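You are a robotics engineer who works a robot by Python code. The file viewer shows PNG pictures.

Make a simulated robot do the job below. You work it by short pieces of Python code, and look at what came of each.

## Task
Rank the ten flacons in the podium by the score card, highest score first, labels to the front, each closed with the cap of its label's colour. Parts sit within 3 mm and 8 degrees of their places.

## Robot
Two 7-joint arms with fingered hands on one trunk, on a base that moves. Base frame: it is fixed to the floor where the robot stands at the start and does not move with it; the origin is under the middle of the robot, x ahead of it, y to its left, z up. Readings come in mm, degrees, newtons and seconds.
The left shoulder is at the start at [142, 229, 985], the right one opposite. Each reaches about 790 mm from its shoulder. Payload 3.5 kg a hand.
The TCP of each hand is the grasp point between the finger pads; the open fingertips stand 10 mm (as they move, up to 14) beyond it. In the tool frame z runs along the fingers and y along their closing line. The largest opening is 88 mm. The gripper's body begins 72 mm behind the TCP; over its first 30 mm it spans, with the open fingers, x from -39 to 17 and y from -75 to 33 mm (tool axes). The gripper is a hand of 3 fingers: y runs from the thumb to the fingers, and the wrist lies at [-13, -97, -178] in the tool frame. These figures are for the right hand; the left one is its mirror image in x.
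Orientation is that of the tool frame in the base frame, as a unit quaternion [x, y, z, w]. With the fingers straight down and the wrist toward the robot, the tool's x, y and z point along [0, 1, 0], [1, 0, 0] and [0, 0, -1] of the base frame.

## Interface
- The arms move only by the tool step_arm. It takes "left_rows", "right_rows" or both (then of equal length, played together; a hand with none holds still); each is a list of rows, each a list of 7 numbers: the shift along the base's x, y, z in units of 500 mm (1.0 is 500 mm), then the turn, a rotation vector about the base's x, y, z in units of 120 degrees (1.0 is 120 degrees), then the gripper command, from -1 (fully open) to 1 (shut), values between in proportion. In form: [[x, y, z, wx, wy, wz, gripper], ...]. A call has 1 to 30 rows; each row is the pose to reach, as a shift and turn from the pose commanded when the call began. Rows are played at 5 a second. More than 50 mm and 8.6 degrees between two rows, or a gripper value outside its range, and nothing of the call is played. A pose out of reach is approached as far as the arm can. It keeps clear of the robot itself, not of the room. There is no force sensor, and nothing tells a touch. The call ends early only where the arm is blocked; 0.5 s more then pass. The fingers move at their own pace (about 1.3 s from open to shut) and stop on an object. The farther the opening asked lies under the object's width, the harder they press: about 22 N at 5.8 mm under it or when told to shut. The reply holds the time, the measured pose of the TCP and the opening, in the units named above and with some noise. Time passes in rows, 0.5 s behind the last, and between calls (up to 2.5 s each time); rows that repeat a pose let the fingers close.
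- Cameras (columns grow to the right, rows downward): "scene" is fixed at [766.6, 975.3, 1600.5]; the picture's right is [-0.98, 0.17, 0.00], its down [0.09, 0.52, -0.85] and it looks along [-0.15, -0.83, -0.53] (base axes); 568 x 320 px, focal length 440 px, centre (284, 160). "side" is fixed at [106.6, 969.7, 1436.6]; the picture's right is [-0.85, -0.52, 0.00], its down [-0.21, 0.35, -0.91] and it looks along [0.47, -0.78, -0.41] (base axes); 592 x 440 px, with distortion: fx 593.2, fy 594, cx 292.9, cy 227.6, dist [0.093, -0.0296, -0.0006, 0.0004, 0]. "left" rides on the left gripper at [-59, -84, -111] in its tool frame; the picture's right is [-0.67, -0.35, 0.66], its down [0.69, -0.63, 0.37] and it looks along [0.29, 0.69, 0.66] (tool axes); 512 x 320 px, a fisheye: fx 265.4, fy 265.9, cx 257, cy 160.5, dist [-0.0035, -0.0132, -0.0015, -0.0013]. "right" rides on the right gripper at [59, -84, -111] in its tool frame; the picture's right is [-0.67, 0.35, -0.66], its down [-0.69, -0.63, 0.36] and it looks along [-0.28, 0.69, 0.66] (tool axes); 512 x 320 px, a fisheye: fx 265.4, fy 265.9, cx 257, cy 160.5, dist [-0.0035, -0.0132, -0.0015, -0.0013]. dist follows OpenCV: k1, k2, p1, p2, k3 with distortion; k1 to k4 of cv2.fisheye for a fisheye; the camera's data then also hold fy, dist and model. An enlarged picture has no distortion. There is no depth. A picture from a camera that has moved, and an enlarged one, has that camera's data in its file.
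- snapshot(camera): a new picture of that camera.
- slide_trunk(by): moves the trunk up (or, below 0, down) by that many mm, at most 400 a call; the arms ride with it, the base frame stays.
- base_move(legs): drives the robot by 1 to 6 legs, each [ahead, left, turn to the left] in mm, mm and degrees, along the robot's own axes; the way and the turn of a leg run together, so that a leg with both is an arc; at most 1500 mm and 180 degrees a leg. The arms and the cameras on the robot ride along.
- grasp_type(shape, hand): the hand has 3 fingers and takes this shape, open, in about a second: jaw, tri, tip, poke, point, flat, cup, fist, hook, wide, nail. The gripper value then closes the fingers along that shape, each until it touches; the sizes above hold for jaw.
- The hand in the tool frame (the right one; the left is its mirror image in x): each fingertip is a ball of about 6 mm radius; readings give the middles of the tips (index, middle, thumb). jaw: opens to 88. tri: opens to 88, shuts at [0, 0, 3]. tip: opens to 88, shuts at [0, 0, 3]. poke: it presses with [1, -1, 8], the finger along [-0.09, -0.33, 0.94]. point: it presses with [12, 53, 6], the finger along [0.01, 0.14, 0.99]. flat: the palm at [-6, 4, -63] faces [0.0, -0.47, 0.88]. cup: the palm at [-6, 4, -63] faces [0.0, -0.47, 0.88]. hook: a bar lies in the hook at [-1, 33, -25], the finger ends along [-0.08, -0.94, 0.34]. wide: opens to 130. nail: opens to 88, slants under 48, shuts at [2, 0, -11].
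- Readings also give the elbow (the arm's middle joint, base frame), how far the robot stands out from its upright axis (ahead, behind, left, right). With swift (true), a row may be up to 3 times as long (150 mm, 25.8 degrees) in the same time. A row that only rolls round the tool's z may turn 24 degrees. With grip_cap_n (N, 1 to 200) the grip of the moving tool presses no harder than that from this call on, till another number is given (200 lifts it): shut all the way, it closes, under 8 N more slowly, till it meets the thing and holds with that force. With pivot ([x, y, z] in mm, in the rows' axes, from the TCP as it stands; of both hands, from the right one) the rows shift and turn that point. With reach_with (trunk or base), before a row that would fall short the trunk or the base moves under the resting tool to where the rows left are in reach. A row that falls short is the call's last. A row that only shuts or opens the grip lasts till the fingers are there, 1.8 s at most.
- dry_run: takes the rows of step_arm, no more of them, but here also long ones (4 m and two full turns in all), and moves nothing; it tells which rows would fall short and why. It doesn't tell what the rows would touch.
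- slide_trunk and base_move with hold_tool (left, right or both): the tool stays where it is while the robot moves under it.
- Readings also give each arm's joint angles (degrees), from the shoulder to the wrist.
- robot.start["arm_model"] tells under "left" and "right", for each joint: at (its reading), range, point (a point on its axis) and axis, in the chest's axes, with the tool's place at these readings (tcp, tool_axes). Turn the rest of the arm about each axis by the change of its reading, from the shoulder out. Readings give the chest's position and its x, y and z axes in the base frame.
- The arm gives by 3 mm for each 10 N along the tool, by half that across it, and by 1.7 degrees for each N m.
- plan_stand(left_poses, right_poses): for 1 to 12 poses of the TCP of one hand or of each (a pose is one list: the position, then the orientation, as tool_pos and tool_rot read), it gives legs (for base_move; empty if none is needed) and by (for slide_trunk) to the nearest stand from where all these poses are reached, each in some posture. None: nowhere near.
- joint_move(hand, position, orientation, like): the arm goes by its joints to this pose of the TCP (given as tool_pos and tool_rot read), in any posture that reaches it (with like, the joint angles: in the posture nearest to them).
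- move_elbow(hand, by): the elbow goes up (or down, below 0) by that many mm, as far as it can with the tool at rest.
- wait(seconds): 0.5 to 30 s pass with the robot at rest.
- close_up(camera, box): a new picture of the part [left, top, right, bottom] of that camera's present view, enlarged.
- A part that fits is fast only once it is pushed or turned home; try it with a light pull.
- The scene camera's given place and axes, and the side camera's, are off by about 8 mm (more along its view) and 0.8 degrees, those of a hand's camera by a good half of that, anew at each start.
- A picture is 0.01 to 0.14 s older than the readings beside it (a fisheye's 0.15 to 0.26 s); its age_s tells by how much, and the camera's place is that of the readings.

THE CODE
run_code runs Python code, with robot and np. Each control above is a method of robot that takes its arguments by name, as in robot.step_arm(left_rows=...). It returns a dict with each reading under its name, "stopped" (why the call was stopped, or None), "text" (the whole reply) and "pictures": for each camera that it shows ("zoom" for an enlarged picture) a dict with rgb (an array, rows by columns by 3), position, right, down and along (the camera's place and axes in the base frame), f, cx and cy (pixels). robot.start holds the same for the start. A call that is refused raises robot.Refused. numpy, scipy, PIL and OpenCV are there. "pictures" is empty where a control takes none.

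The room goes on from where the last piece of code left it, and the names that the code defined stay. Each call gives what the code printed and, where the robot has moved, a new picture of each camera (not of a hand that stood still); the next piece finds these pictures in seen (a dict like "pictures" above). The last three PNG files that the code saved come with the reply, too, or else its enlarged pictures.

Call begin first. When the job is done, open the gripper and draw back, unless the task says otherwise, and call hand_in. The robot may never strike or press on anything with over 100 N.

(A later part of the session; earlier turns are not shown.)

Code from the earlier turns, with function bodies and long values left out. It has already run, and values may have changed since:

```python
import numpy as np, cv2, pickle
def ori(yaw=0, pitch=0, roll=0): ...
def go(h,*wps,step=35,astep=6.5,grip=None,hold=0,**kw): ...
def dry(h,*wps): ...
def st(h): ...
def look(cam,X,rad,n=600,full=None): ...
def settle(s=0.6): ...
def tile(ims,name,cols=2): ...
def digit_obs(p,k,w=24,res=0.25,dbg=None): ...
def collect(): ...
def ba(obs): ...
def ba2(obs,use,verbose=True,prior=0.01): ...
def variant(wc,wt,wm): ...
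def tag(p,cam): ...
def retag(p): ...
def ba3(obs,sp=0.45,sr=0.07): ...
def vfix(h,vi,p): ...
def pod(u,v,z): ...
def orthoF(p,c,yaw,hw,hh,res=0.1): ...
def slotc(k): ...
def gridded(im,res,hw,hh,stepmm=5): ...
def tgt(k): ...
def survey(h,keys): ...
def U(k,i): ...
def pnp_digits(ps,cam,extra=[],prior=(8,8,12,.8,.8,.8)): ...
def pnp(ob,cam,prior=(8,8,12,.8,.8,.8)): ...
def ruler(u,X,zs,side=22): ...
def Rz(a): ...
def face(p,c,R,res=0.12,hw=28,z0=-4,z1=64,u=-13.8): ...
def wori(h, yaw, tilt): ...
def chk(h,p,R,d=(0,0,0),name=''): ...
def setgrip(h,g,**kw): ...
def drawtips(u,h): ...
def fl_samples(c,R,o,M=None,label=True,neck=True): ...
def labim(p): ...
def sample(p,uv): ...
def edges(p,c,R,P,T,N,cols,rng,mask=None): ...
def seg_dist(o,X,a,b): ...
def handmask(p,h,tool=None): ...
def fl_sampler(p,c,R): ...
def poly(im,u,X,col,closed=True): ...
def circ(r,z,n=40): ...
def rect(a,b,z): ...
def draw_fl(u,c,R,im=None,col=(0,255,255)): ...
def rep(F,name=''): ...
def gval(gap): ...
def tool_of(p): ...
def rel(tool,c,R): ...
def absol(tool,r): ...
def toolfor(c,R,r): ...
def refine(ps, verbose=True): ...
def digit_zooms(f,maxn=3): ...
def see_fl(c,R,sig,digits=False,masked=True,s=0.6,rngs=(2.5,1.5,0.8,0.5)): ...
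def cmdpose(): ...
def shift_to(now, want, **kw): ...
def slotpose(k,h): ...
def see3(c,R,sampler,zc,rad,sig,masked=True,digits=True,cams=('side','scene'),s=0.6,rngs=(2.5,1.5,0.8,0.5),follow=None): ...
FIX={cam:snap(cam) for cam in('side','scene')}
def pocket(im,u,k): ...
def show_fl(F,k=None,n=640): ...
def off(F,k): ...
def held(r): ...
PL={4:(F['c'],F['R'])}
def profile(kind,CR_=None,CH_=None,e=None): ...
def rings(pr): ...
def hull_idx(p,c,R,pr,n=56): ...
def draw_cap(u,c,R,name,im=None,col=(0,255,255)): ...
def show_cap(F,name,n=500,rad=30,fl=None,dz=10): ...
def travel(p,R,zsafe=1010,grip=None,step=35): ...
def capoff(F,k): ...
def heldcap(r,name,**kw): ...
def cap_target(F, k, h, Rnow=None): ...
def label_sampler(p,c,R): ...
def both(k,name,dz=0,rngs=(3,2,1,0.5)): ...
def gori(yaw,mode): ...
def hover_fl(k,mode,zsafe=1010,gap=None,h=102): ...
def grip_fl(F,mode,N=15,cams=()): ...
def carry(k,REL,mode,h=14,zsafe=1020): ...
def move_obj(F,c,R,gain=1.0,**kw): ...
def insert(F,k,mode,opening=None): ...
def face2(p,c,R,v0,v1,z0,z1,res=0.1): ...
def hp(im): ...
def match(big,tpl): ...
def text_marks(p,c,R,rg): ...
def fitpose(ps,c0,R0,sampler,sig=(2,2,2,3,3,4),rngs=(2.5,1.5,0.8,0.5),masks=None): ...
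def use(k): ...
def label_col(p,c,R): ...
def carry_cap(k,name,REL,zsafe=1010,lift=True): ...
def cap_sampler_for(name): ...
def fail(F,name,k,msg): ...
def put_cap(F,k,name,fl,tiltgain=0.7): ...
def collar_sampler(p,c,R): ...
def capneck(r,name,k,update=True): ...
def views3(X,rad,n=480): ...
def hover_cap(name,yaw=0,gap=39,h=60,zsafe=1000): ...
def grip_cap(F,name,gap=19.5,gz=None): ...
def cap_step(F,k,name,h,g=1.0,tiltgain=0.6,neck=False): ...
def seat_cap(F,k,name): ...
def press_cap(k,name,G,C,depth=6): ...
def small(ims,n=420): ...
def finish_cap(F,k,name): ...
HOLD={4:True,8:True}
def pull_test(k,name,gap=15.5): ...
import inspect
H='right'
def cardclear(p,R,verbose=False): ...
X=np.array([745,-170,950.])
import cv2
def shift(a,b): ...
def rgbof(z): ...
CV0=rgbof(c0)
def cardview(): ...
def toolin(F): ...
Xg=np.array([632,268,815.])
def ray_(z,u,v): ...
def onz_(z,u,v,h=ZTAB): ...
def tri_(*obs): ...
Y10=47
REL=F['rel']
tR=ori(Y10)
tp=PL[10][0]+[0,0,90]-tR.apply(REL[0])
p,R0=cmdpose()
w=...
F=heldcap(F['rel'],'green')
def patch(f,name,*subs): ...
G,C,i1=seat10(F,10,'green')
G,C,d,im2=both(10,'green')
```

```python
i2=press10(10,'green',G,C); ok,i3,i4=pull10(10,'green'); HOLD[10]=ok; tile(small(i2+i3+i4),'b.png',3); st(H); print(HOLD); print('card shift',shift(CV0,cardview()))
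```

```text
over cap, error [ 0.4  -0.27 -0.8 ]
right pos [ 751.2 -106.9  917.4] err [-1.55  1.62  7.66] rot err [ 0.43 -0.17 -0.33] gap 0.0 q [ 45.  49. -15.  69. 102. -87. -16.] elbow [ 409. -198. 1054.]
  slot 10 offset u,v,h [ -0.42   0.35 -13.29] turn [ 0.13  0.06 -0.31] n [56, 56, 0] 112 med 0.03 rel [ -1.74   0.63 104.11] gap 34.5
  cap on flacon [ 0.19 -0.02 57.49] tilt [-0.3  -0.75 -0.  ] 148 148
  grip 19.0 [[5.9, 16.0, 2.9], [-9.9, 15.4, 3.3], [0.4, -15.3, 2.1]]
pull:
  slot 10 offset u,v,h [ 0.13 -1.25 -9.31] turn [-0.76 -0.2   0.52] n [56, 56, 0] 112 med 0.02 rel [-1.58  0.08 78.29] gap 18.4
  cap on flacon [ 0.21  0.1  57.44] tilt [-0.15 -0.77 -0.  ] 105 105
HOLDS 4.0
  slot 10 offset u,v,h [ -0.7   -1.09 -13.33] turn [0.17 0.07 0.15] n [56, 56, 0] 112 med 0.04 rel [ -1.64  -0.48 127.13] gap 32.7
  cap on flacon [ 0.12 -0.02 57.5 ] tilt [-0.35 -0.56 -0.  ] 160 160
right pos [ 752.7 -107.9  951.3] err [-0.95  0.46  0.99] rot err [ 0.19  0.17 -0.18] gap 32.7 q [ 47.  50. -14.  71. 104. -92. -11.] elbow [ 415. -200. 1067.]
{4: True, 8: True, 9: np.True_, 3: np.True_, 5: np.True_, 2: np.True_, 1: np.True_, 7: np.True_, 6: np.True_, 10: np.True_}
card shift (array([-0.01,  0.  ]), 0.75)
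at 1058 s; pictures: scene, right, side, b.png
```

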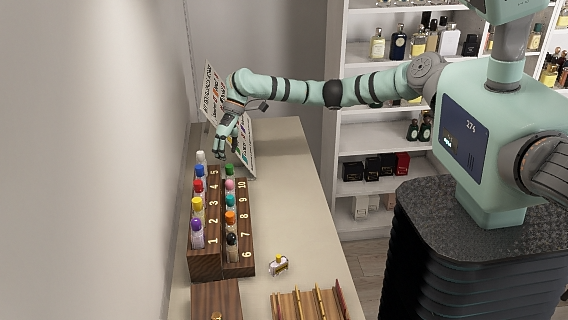

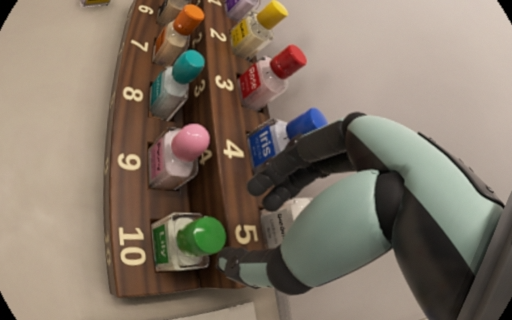

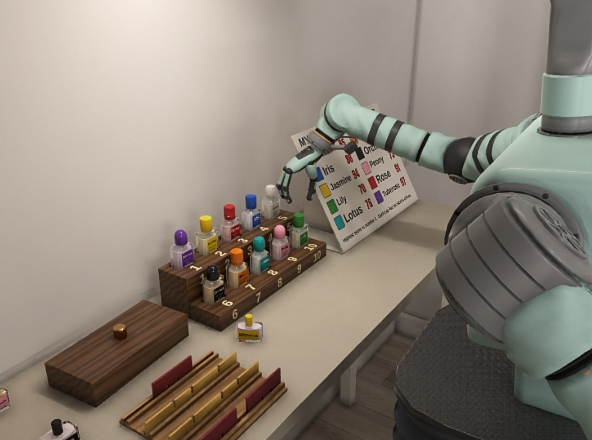

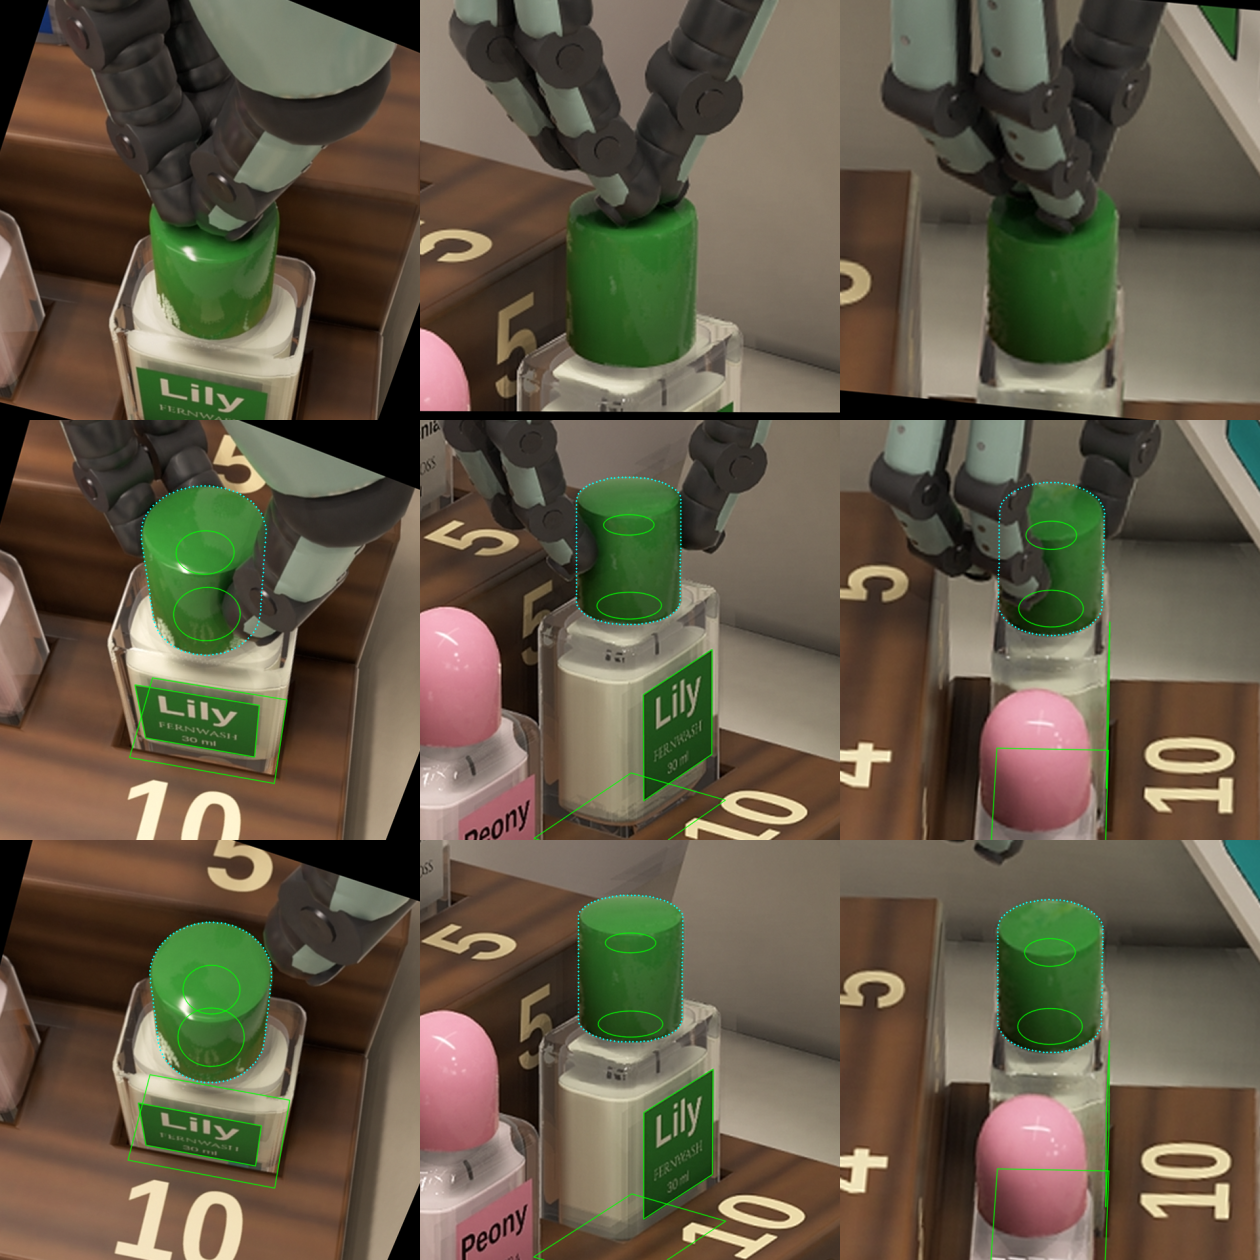

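```python
p,tR=cmdpose(); w=[(p+[0,0,20],tR,10),(np.array([680,-100,975.]),tR,25),(np.array([670,-90,975.]),ori(15),25)]
print(dry(H,*w)); go(H,*w); st(H); settle()
ORDER={1:('tub','purple'),2:('jas','yellow'),3:('ros','red'),4:('iris','blue'),5:('gar','white'),6:('orc','black'),7:('ner','orange'),8:('lot','teal'),9:('peo','pink'),10:('lily','green')}
ims=[]
for k,(f_,c_) in ORDER.items():
    use(f_)
    try:
        G,C,d,im=both(k,c_); print('   moved since last',(G['c']-PL[k][0]).round(2)); ims.append(im[1])
    except Exception as e: print(k,'error',e)
tile(small(ims),'a.png',4)
tile([look('side',np.array([800,40,890.]),215,1100,FIX['side']),look('side',np.array([760,-360,930.]),215,900,FIX['side'])],'b.png',2)
```

```text
every row is in reach
right fingertips at the last pose, as now bent (base frame): [[690.0, -79.0, 972.0], [694.0, -92.0, 972.0], [646.0, -96.0, 972.0]]
right pos [669.4 -91.4 974.9] err [-0.6 -1.4 -0.1] rot err [ 0.25 -0.05 -0.21] gap 32.7 q [ 30.  64. -13. 110.  85. -87.  45.] elbow [ 334. -259. 1077.]
  slot 1 offset u,v,h [ -0.39  -0.08 -13.11] turn [ 0.17 -0.    0.24] n [34, 56, 0] 90 med 0.03 rel [218.73 240.83  98.76] gap 32.7
  cap on flacon [-0.29  0.19 57.71] tilt [-0.67 -0.01 -0.  ] 112 111
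   moved since last [-0.15  0.11 -0.05]
  slot 2 offset u,v,h [ -0.73   1.25 -13.1 ] turn [0.11 0.32 0.06] n [56, 56, 0] 112 med 0.03 rel [149.75 218.6   98.5 ] gap 32.7
  cap on flacon [ 0.02 -0.1  57.45] tilt [-0.41 -0.95 -0.  ] 148 148
   moved since last [-0.19  0.26 -0.02]
  slot 3 offset u,v,h [  0.56  -0.27 -13.07] turn [ 0.08 -0.23  0.39] n [56, 56, 0] 112 med 0.06 rel [ 77.6  196.97  98.07] gap 32.7
  cap on flacon [ 0.17 -0.05 57.62] tilt [-0.26 -0.25  0.  ] 167 167
   moved since last [ 0.1  -0.16 -0.25]
  slot 4 offset u,v,h [  0.09   0.18 -13.33] turn [0.12 0.02 1.53] n [56, 56, 0] 96 med 0.05 rel [  7.82 174.3   97.96] gap 32.7
  cap on flacon [ 0.09 -0.1  57.53] tilt [-0.27 -0.38  0.  ] 168 168
   moved since last [ 0.12 -0.2  -0.51]
  slot 5 offset u,v,h [ -0.1   -0.12 -12.26] turn [-0.57 -0.6   2.55] n [0, 54, 0] 54 med 0.01 rel [-62.7  151.62  96.47] gap 32.7
  cap on flacon [ 0.93 -1.   56.35] tilt [0.63 1.2  0.  ] 62 56
   moved since last [-0.02  0.04 -0.06]
  slot 6 offset u,v,h [ -0.14  -0.05 -13.29] turn [ 0.04 -0.19 -1.75] n [55, 55, 0] 110 med 0.03 rel [241.93 167.13 153.08] gap 32.7
  cap on flacon [-0.29 -0.03 57.59] tilt [0.02 1.81 0.  ] 136 128
   moved since last [-0.01 -0.03  0.01]
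  slot 7 offset u,v,h [  0.66  -0.33 -12.98] turn [ 0.08 -0.23 -1.11] n [56, 56, 0] 112 med 0.06 rel [171.12 145.37 152.44] gap 32.7
  cap on flacon [ 0.15 -0.   57.62] tilt [-0.42  0.17 -0.  ] 167 167
   moved since last [ 0.02 -0.09  0.07]
  slot 8 offset u,v,h [ -0.48   1.01 -13.41] turn [ 0.07  0.47 -1.23] n [56, 56, 0] 109 med 0.03 rel [102.4  122.33 152.53] gap 32.7
  cap on flacon [-0.1  -0.13 57.16] tilt [-0.27 -0.83 -0.  ] 200 189
   moved since last [-0.12 -0.07 -0.18]
  slot 9 offset u,v,h [  0.42  -1.12 -13.16] turn [-0.1   0.46 -0.24] n [56, 56, 0] 105 med 0.03 rel [ 29.77 100.18 151.9 ] gap 32.7
  cap on flacon [ 0.03 -0.08 57.41] tilt [ 0.31 -0.71  0.  ] 166 156
   moved since last [-0.23  0.09  0.08]
  slot 10 offset u,v,h [ -0.76  -1.01 -13.25] turn [0.05 0.   0.06] n [56, 56, 0] 112 med 0.02 rel [-40.07  76.69 151.61] gap 32.7
  cap on flacon [ 0.24 -0.1  57.4 ] tilt [ 0.2 -0.5 -0. ] 138 138
   moved since last [-0.06  0.09  0.09]
at 1067 s; pictures: scene, right, side, a.png
```

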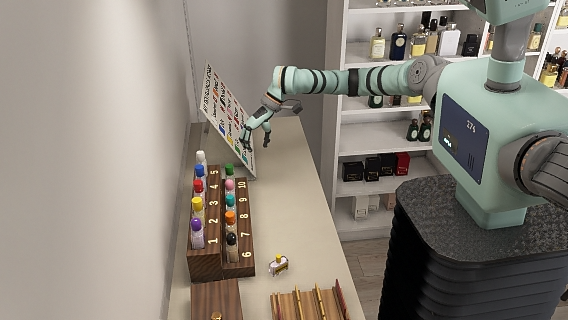

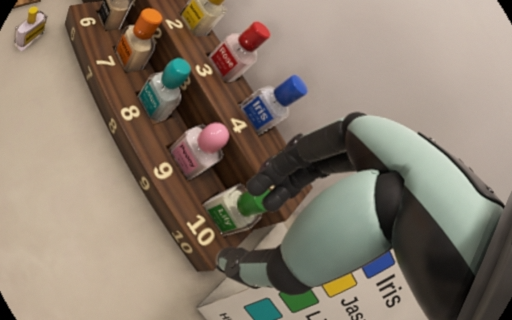

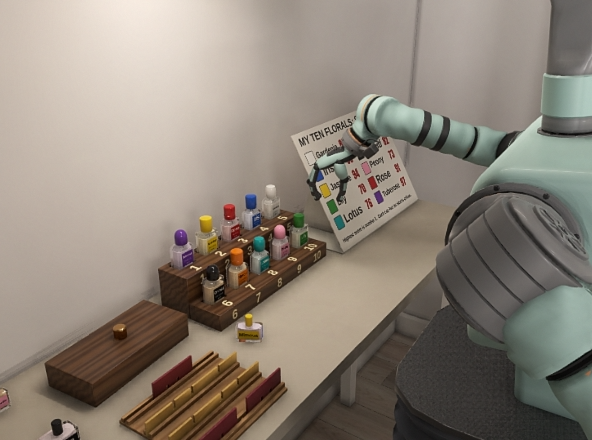

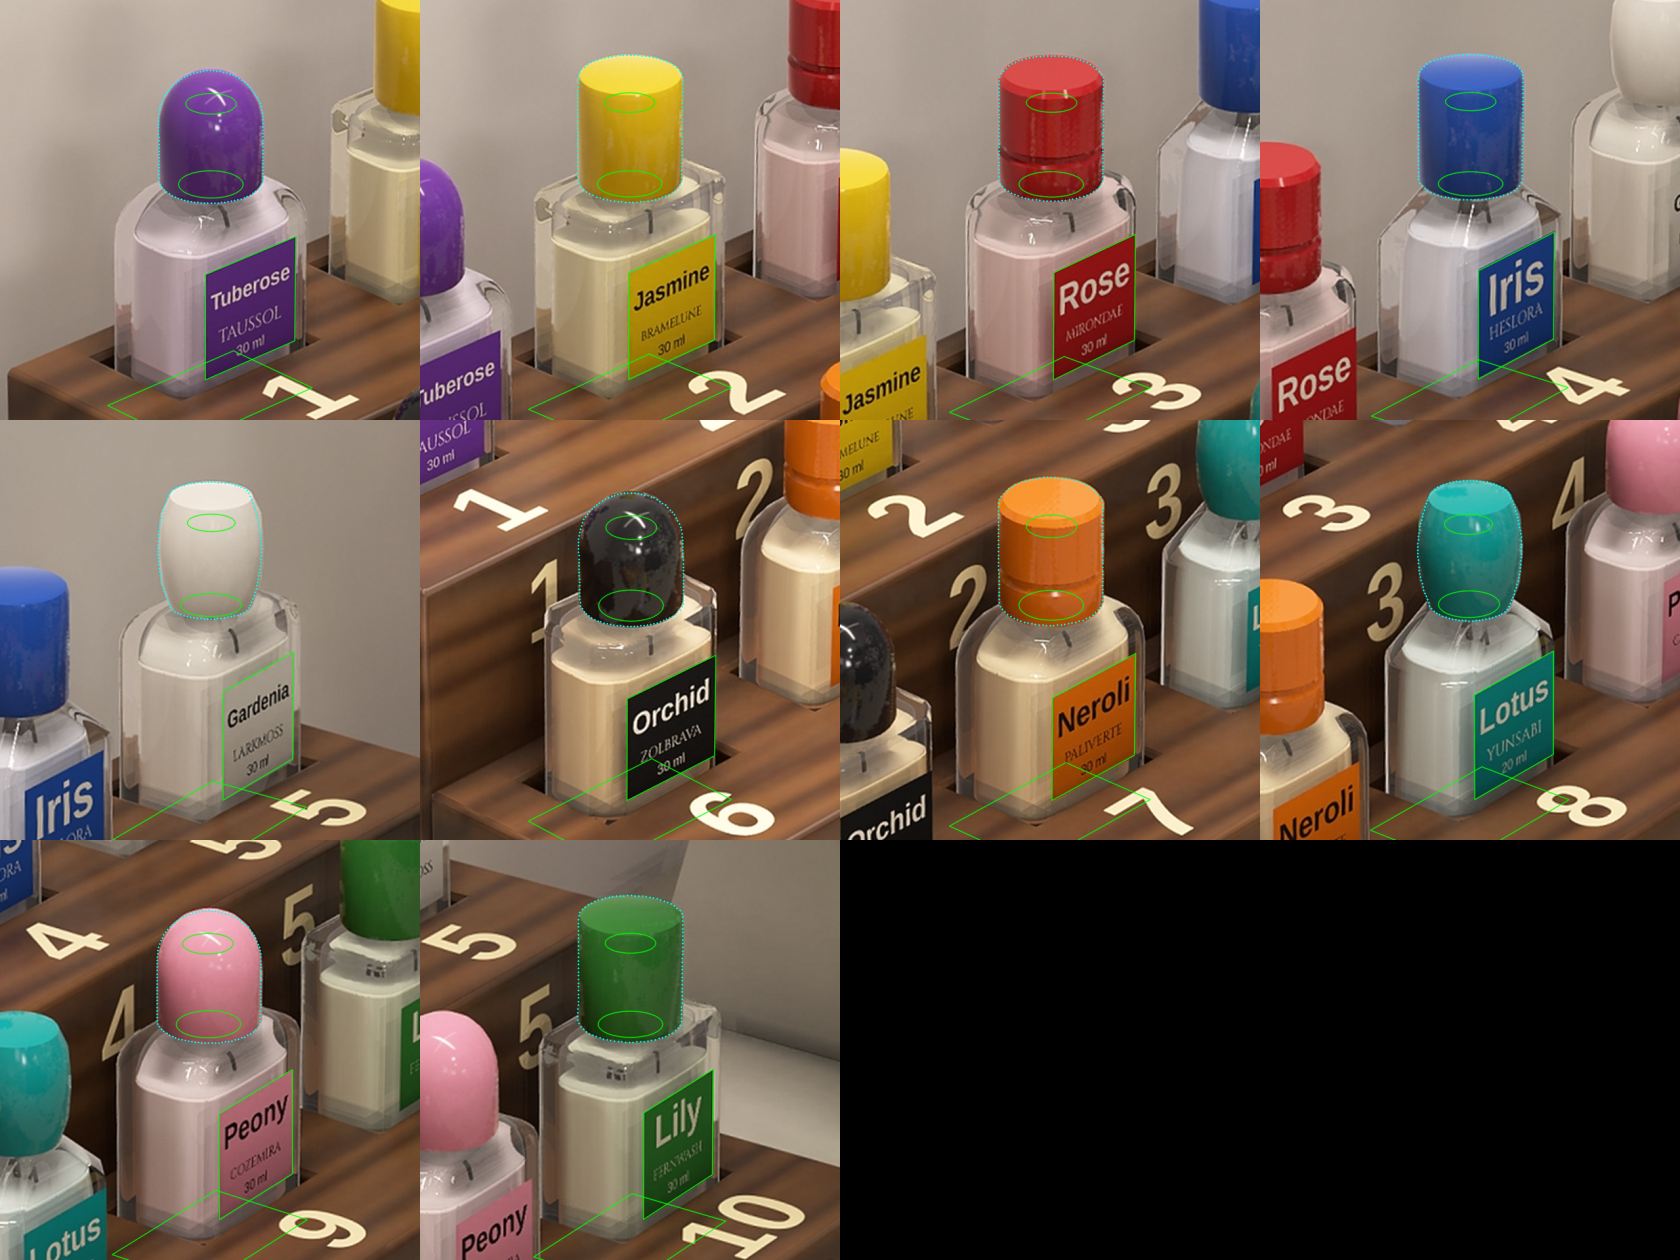

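```python
p,tR=cmdpose(); w=[(np.array([590,-170,975.]),ori(10),25),(np.array([480,-360,975.]),ori(0),25)]
print(dry(H,*w)); go(H,*w); setgrip(H,-1.0,grip_cap_n=200); st(H); st('left'); settle()
from PIL import Image
a=look('side',np.array([800,40,890.]),215,900,FIX['side']); b=look('side',np.array([750,-340,930.]),230,900,FIX['side'])
Image.fromarray(np.hstack([a['rgb'],b['rgb']]).astype(np.uint8)).save('final1.png')
rows=[]
for cam in ('side','scene'):
    n=robot.snapshot(camera=cam)['pictures'][cam]['rgb']; s=robot.start['pictures'][cam]['rgb']
    im=np.hstack([s,n]); rows.append(cv2.resize(im,(1800,int(im.shape[0]*1800/im.shape[1])),interpolation=cv2.INTER_CUBIC))
Image.fromarray(np.vstack(rows).astype(np.uint8)).save('final2.png')
```

```text
every row is in reach
right fingertips at the last pose, as now bent (base frame): [[502.0, -354.0, 972.0], [502.0, -368.0, 972.0], [455.0, -360.0, 972.0]]
right pos [ 478.4 -357.7  974.5] err [-1.6  2.3 -0.5] rot err [ 0.57 -0.24 -0.16] gap 82.5 q [-26.  62.  46. 103. 104. -84.  10.] elbow [ 118. -280. 1081.]
left pos [277.9 713.1 741.8] err [-0.1 -0.5  0.6] rot err [0. 0. 0.] gap 87.7 q [-48.  12.  31. 119.  63. -51.  -6.] elbow [-36. 524. 995.]
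at 1073 s; pictures: scene, right, side, final1.png, final2.png
```

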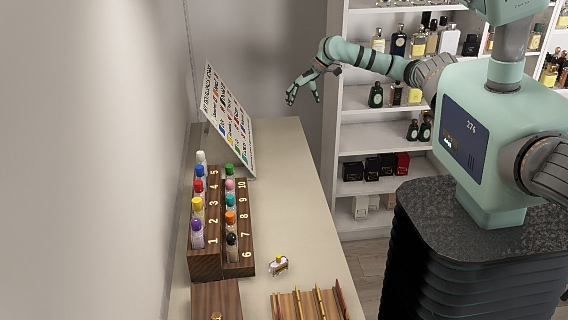

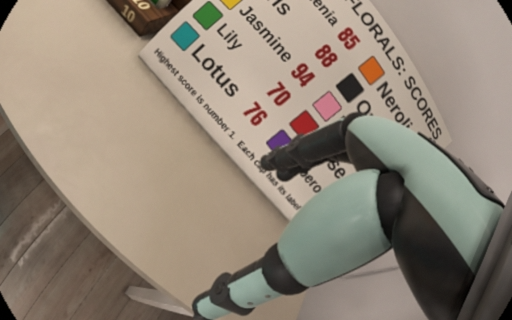

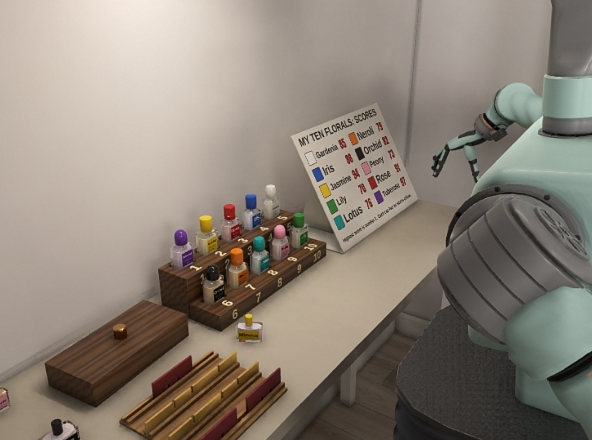

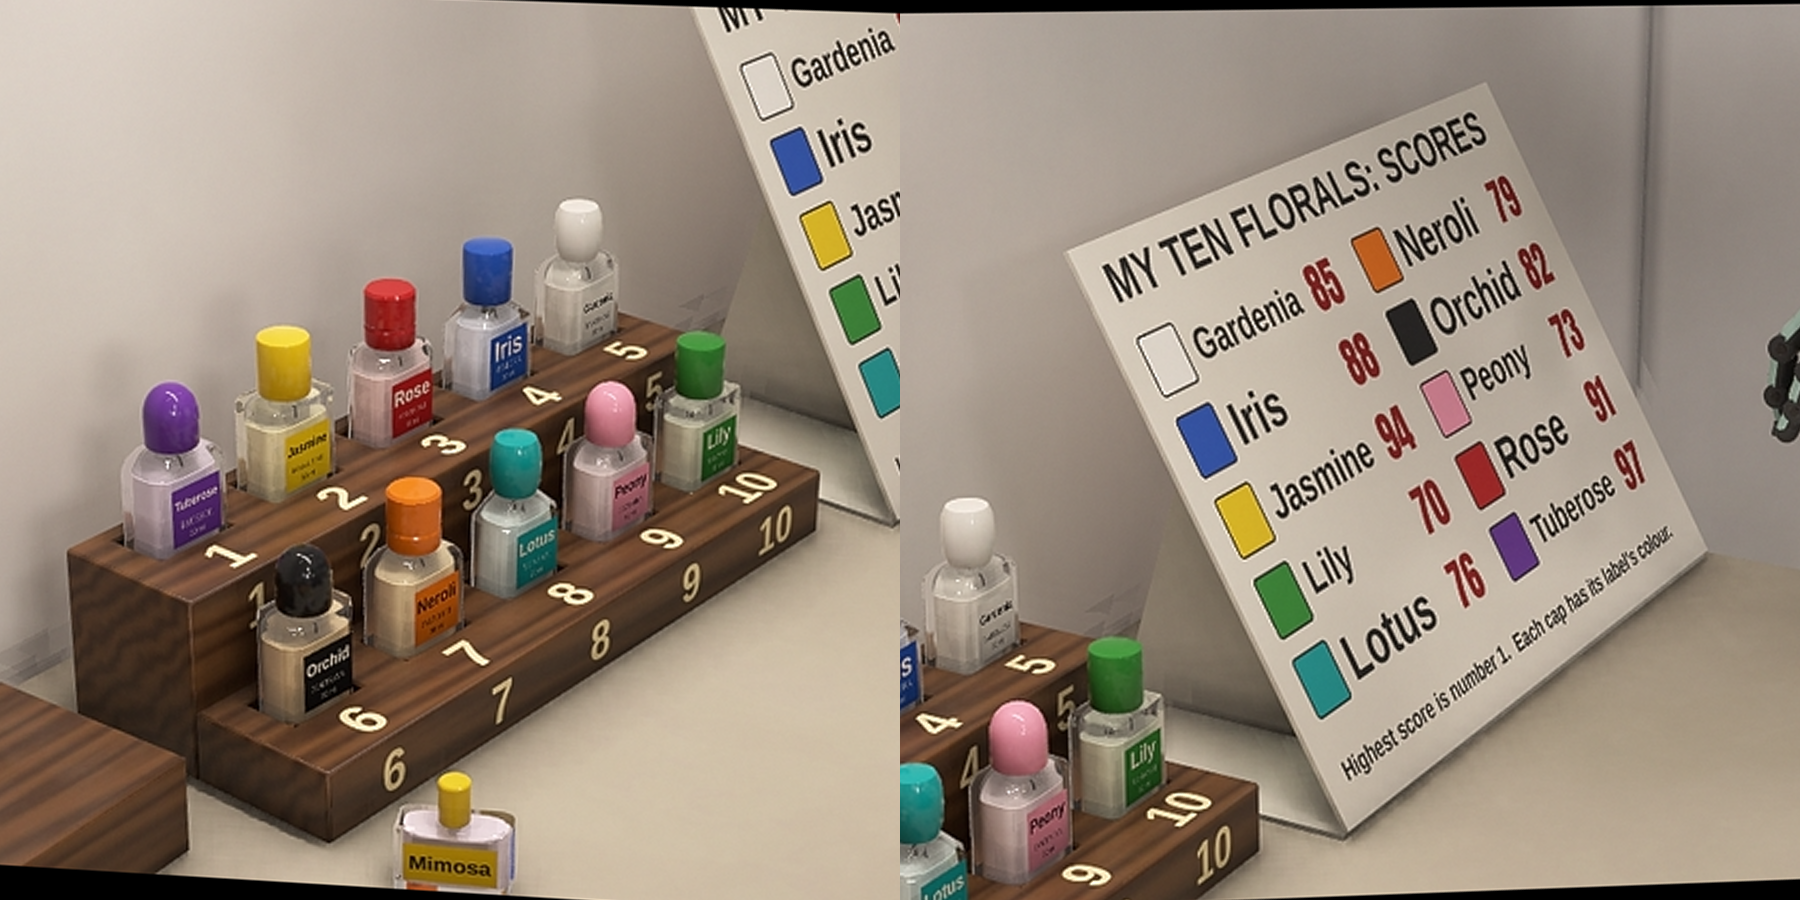

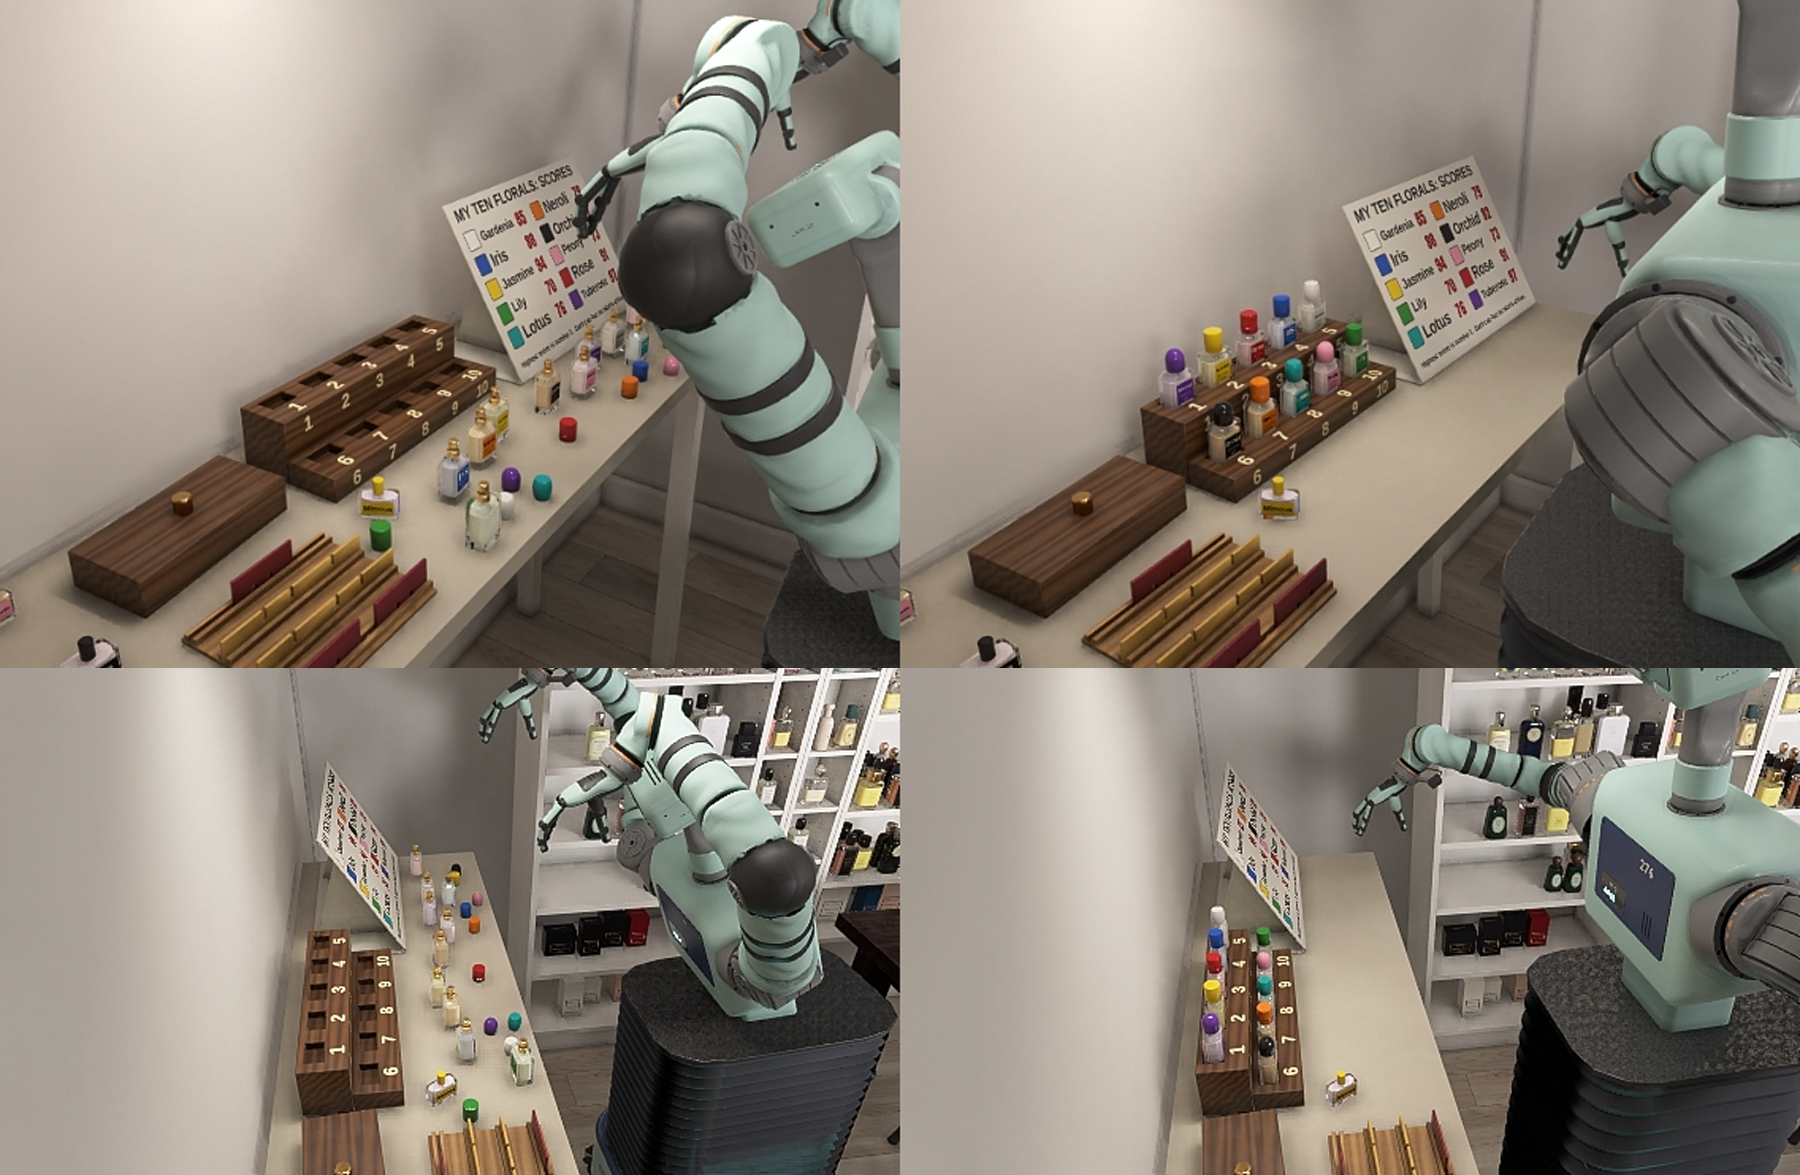

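Request:
hand_in()

```text
Handed in.
```

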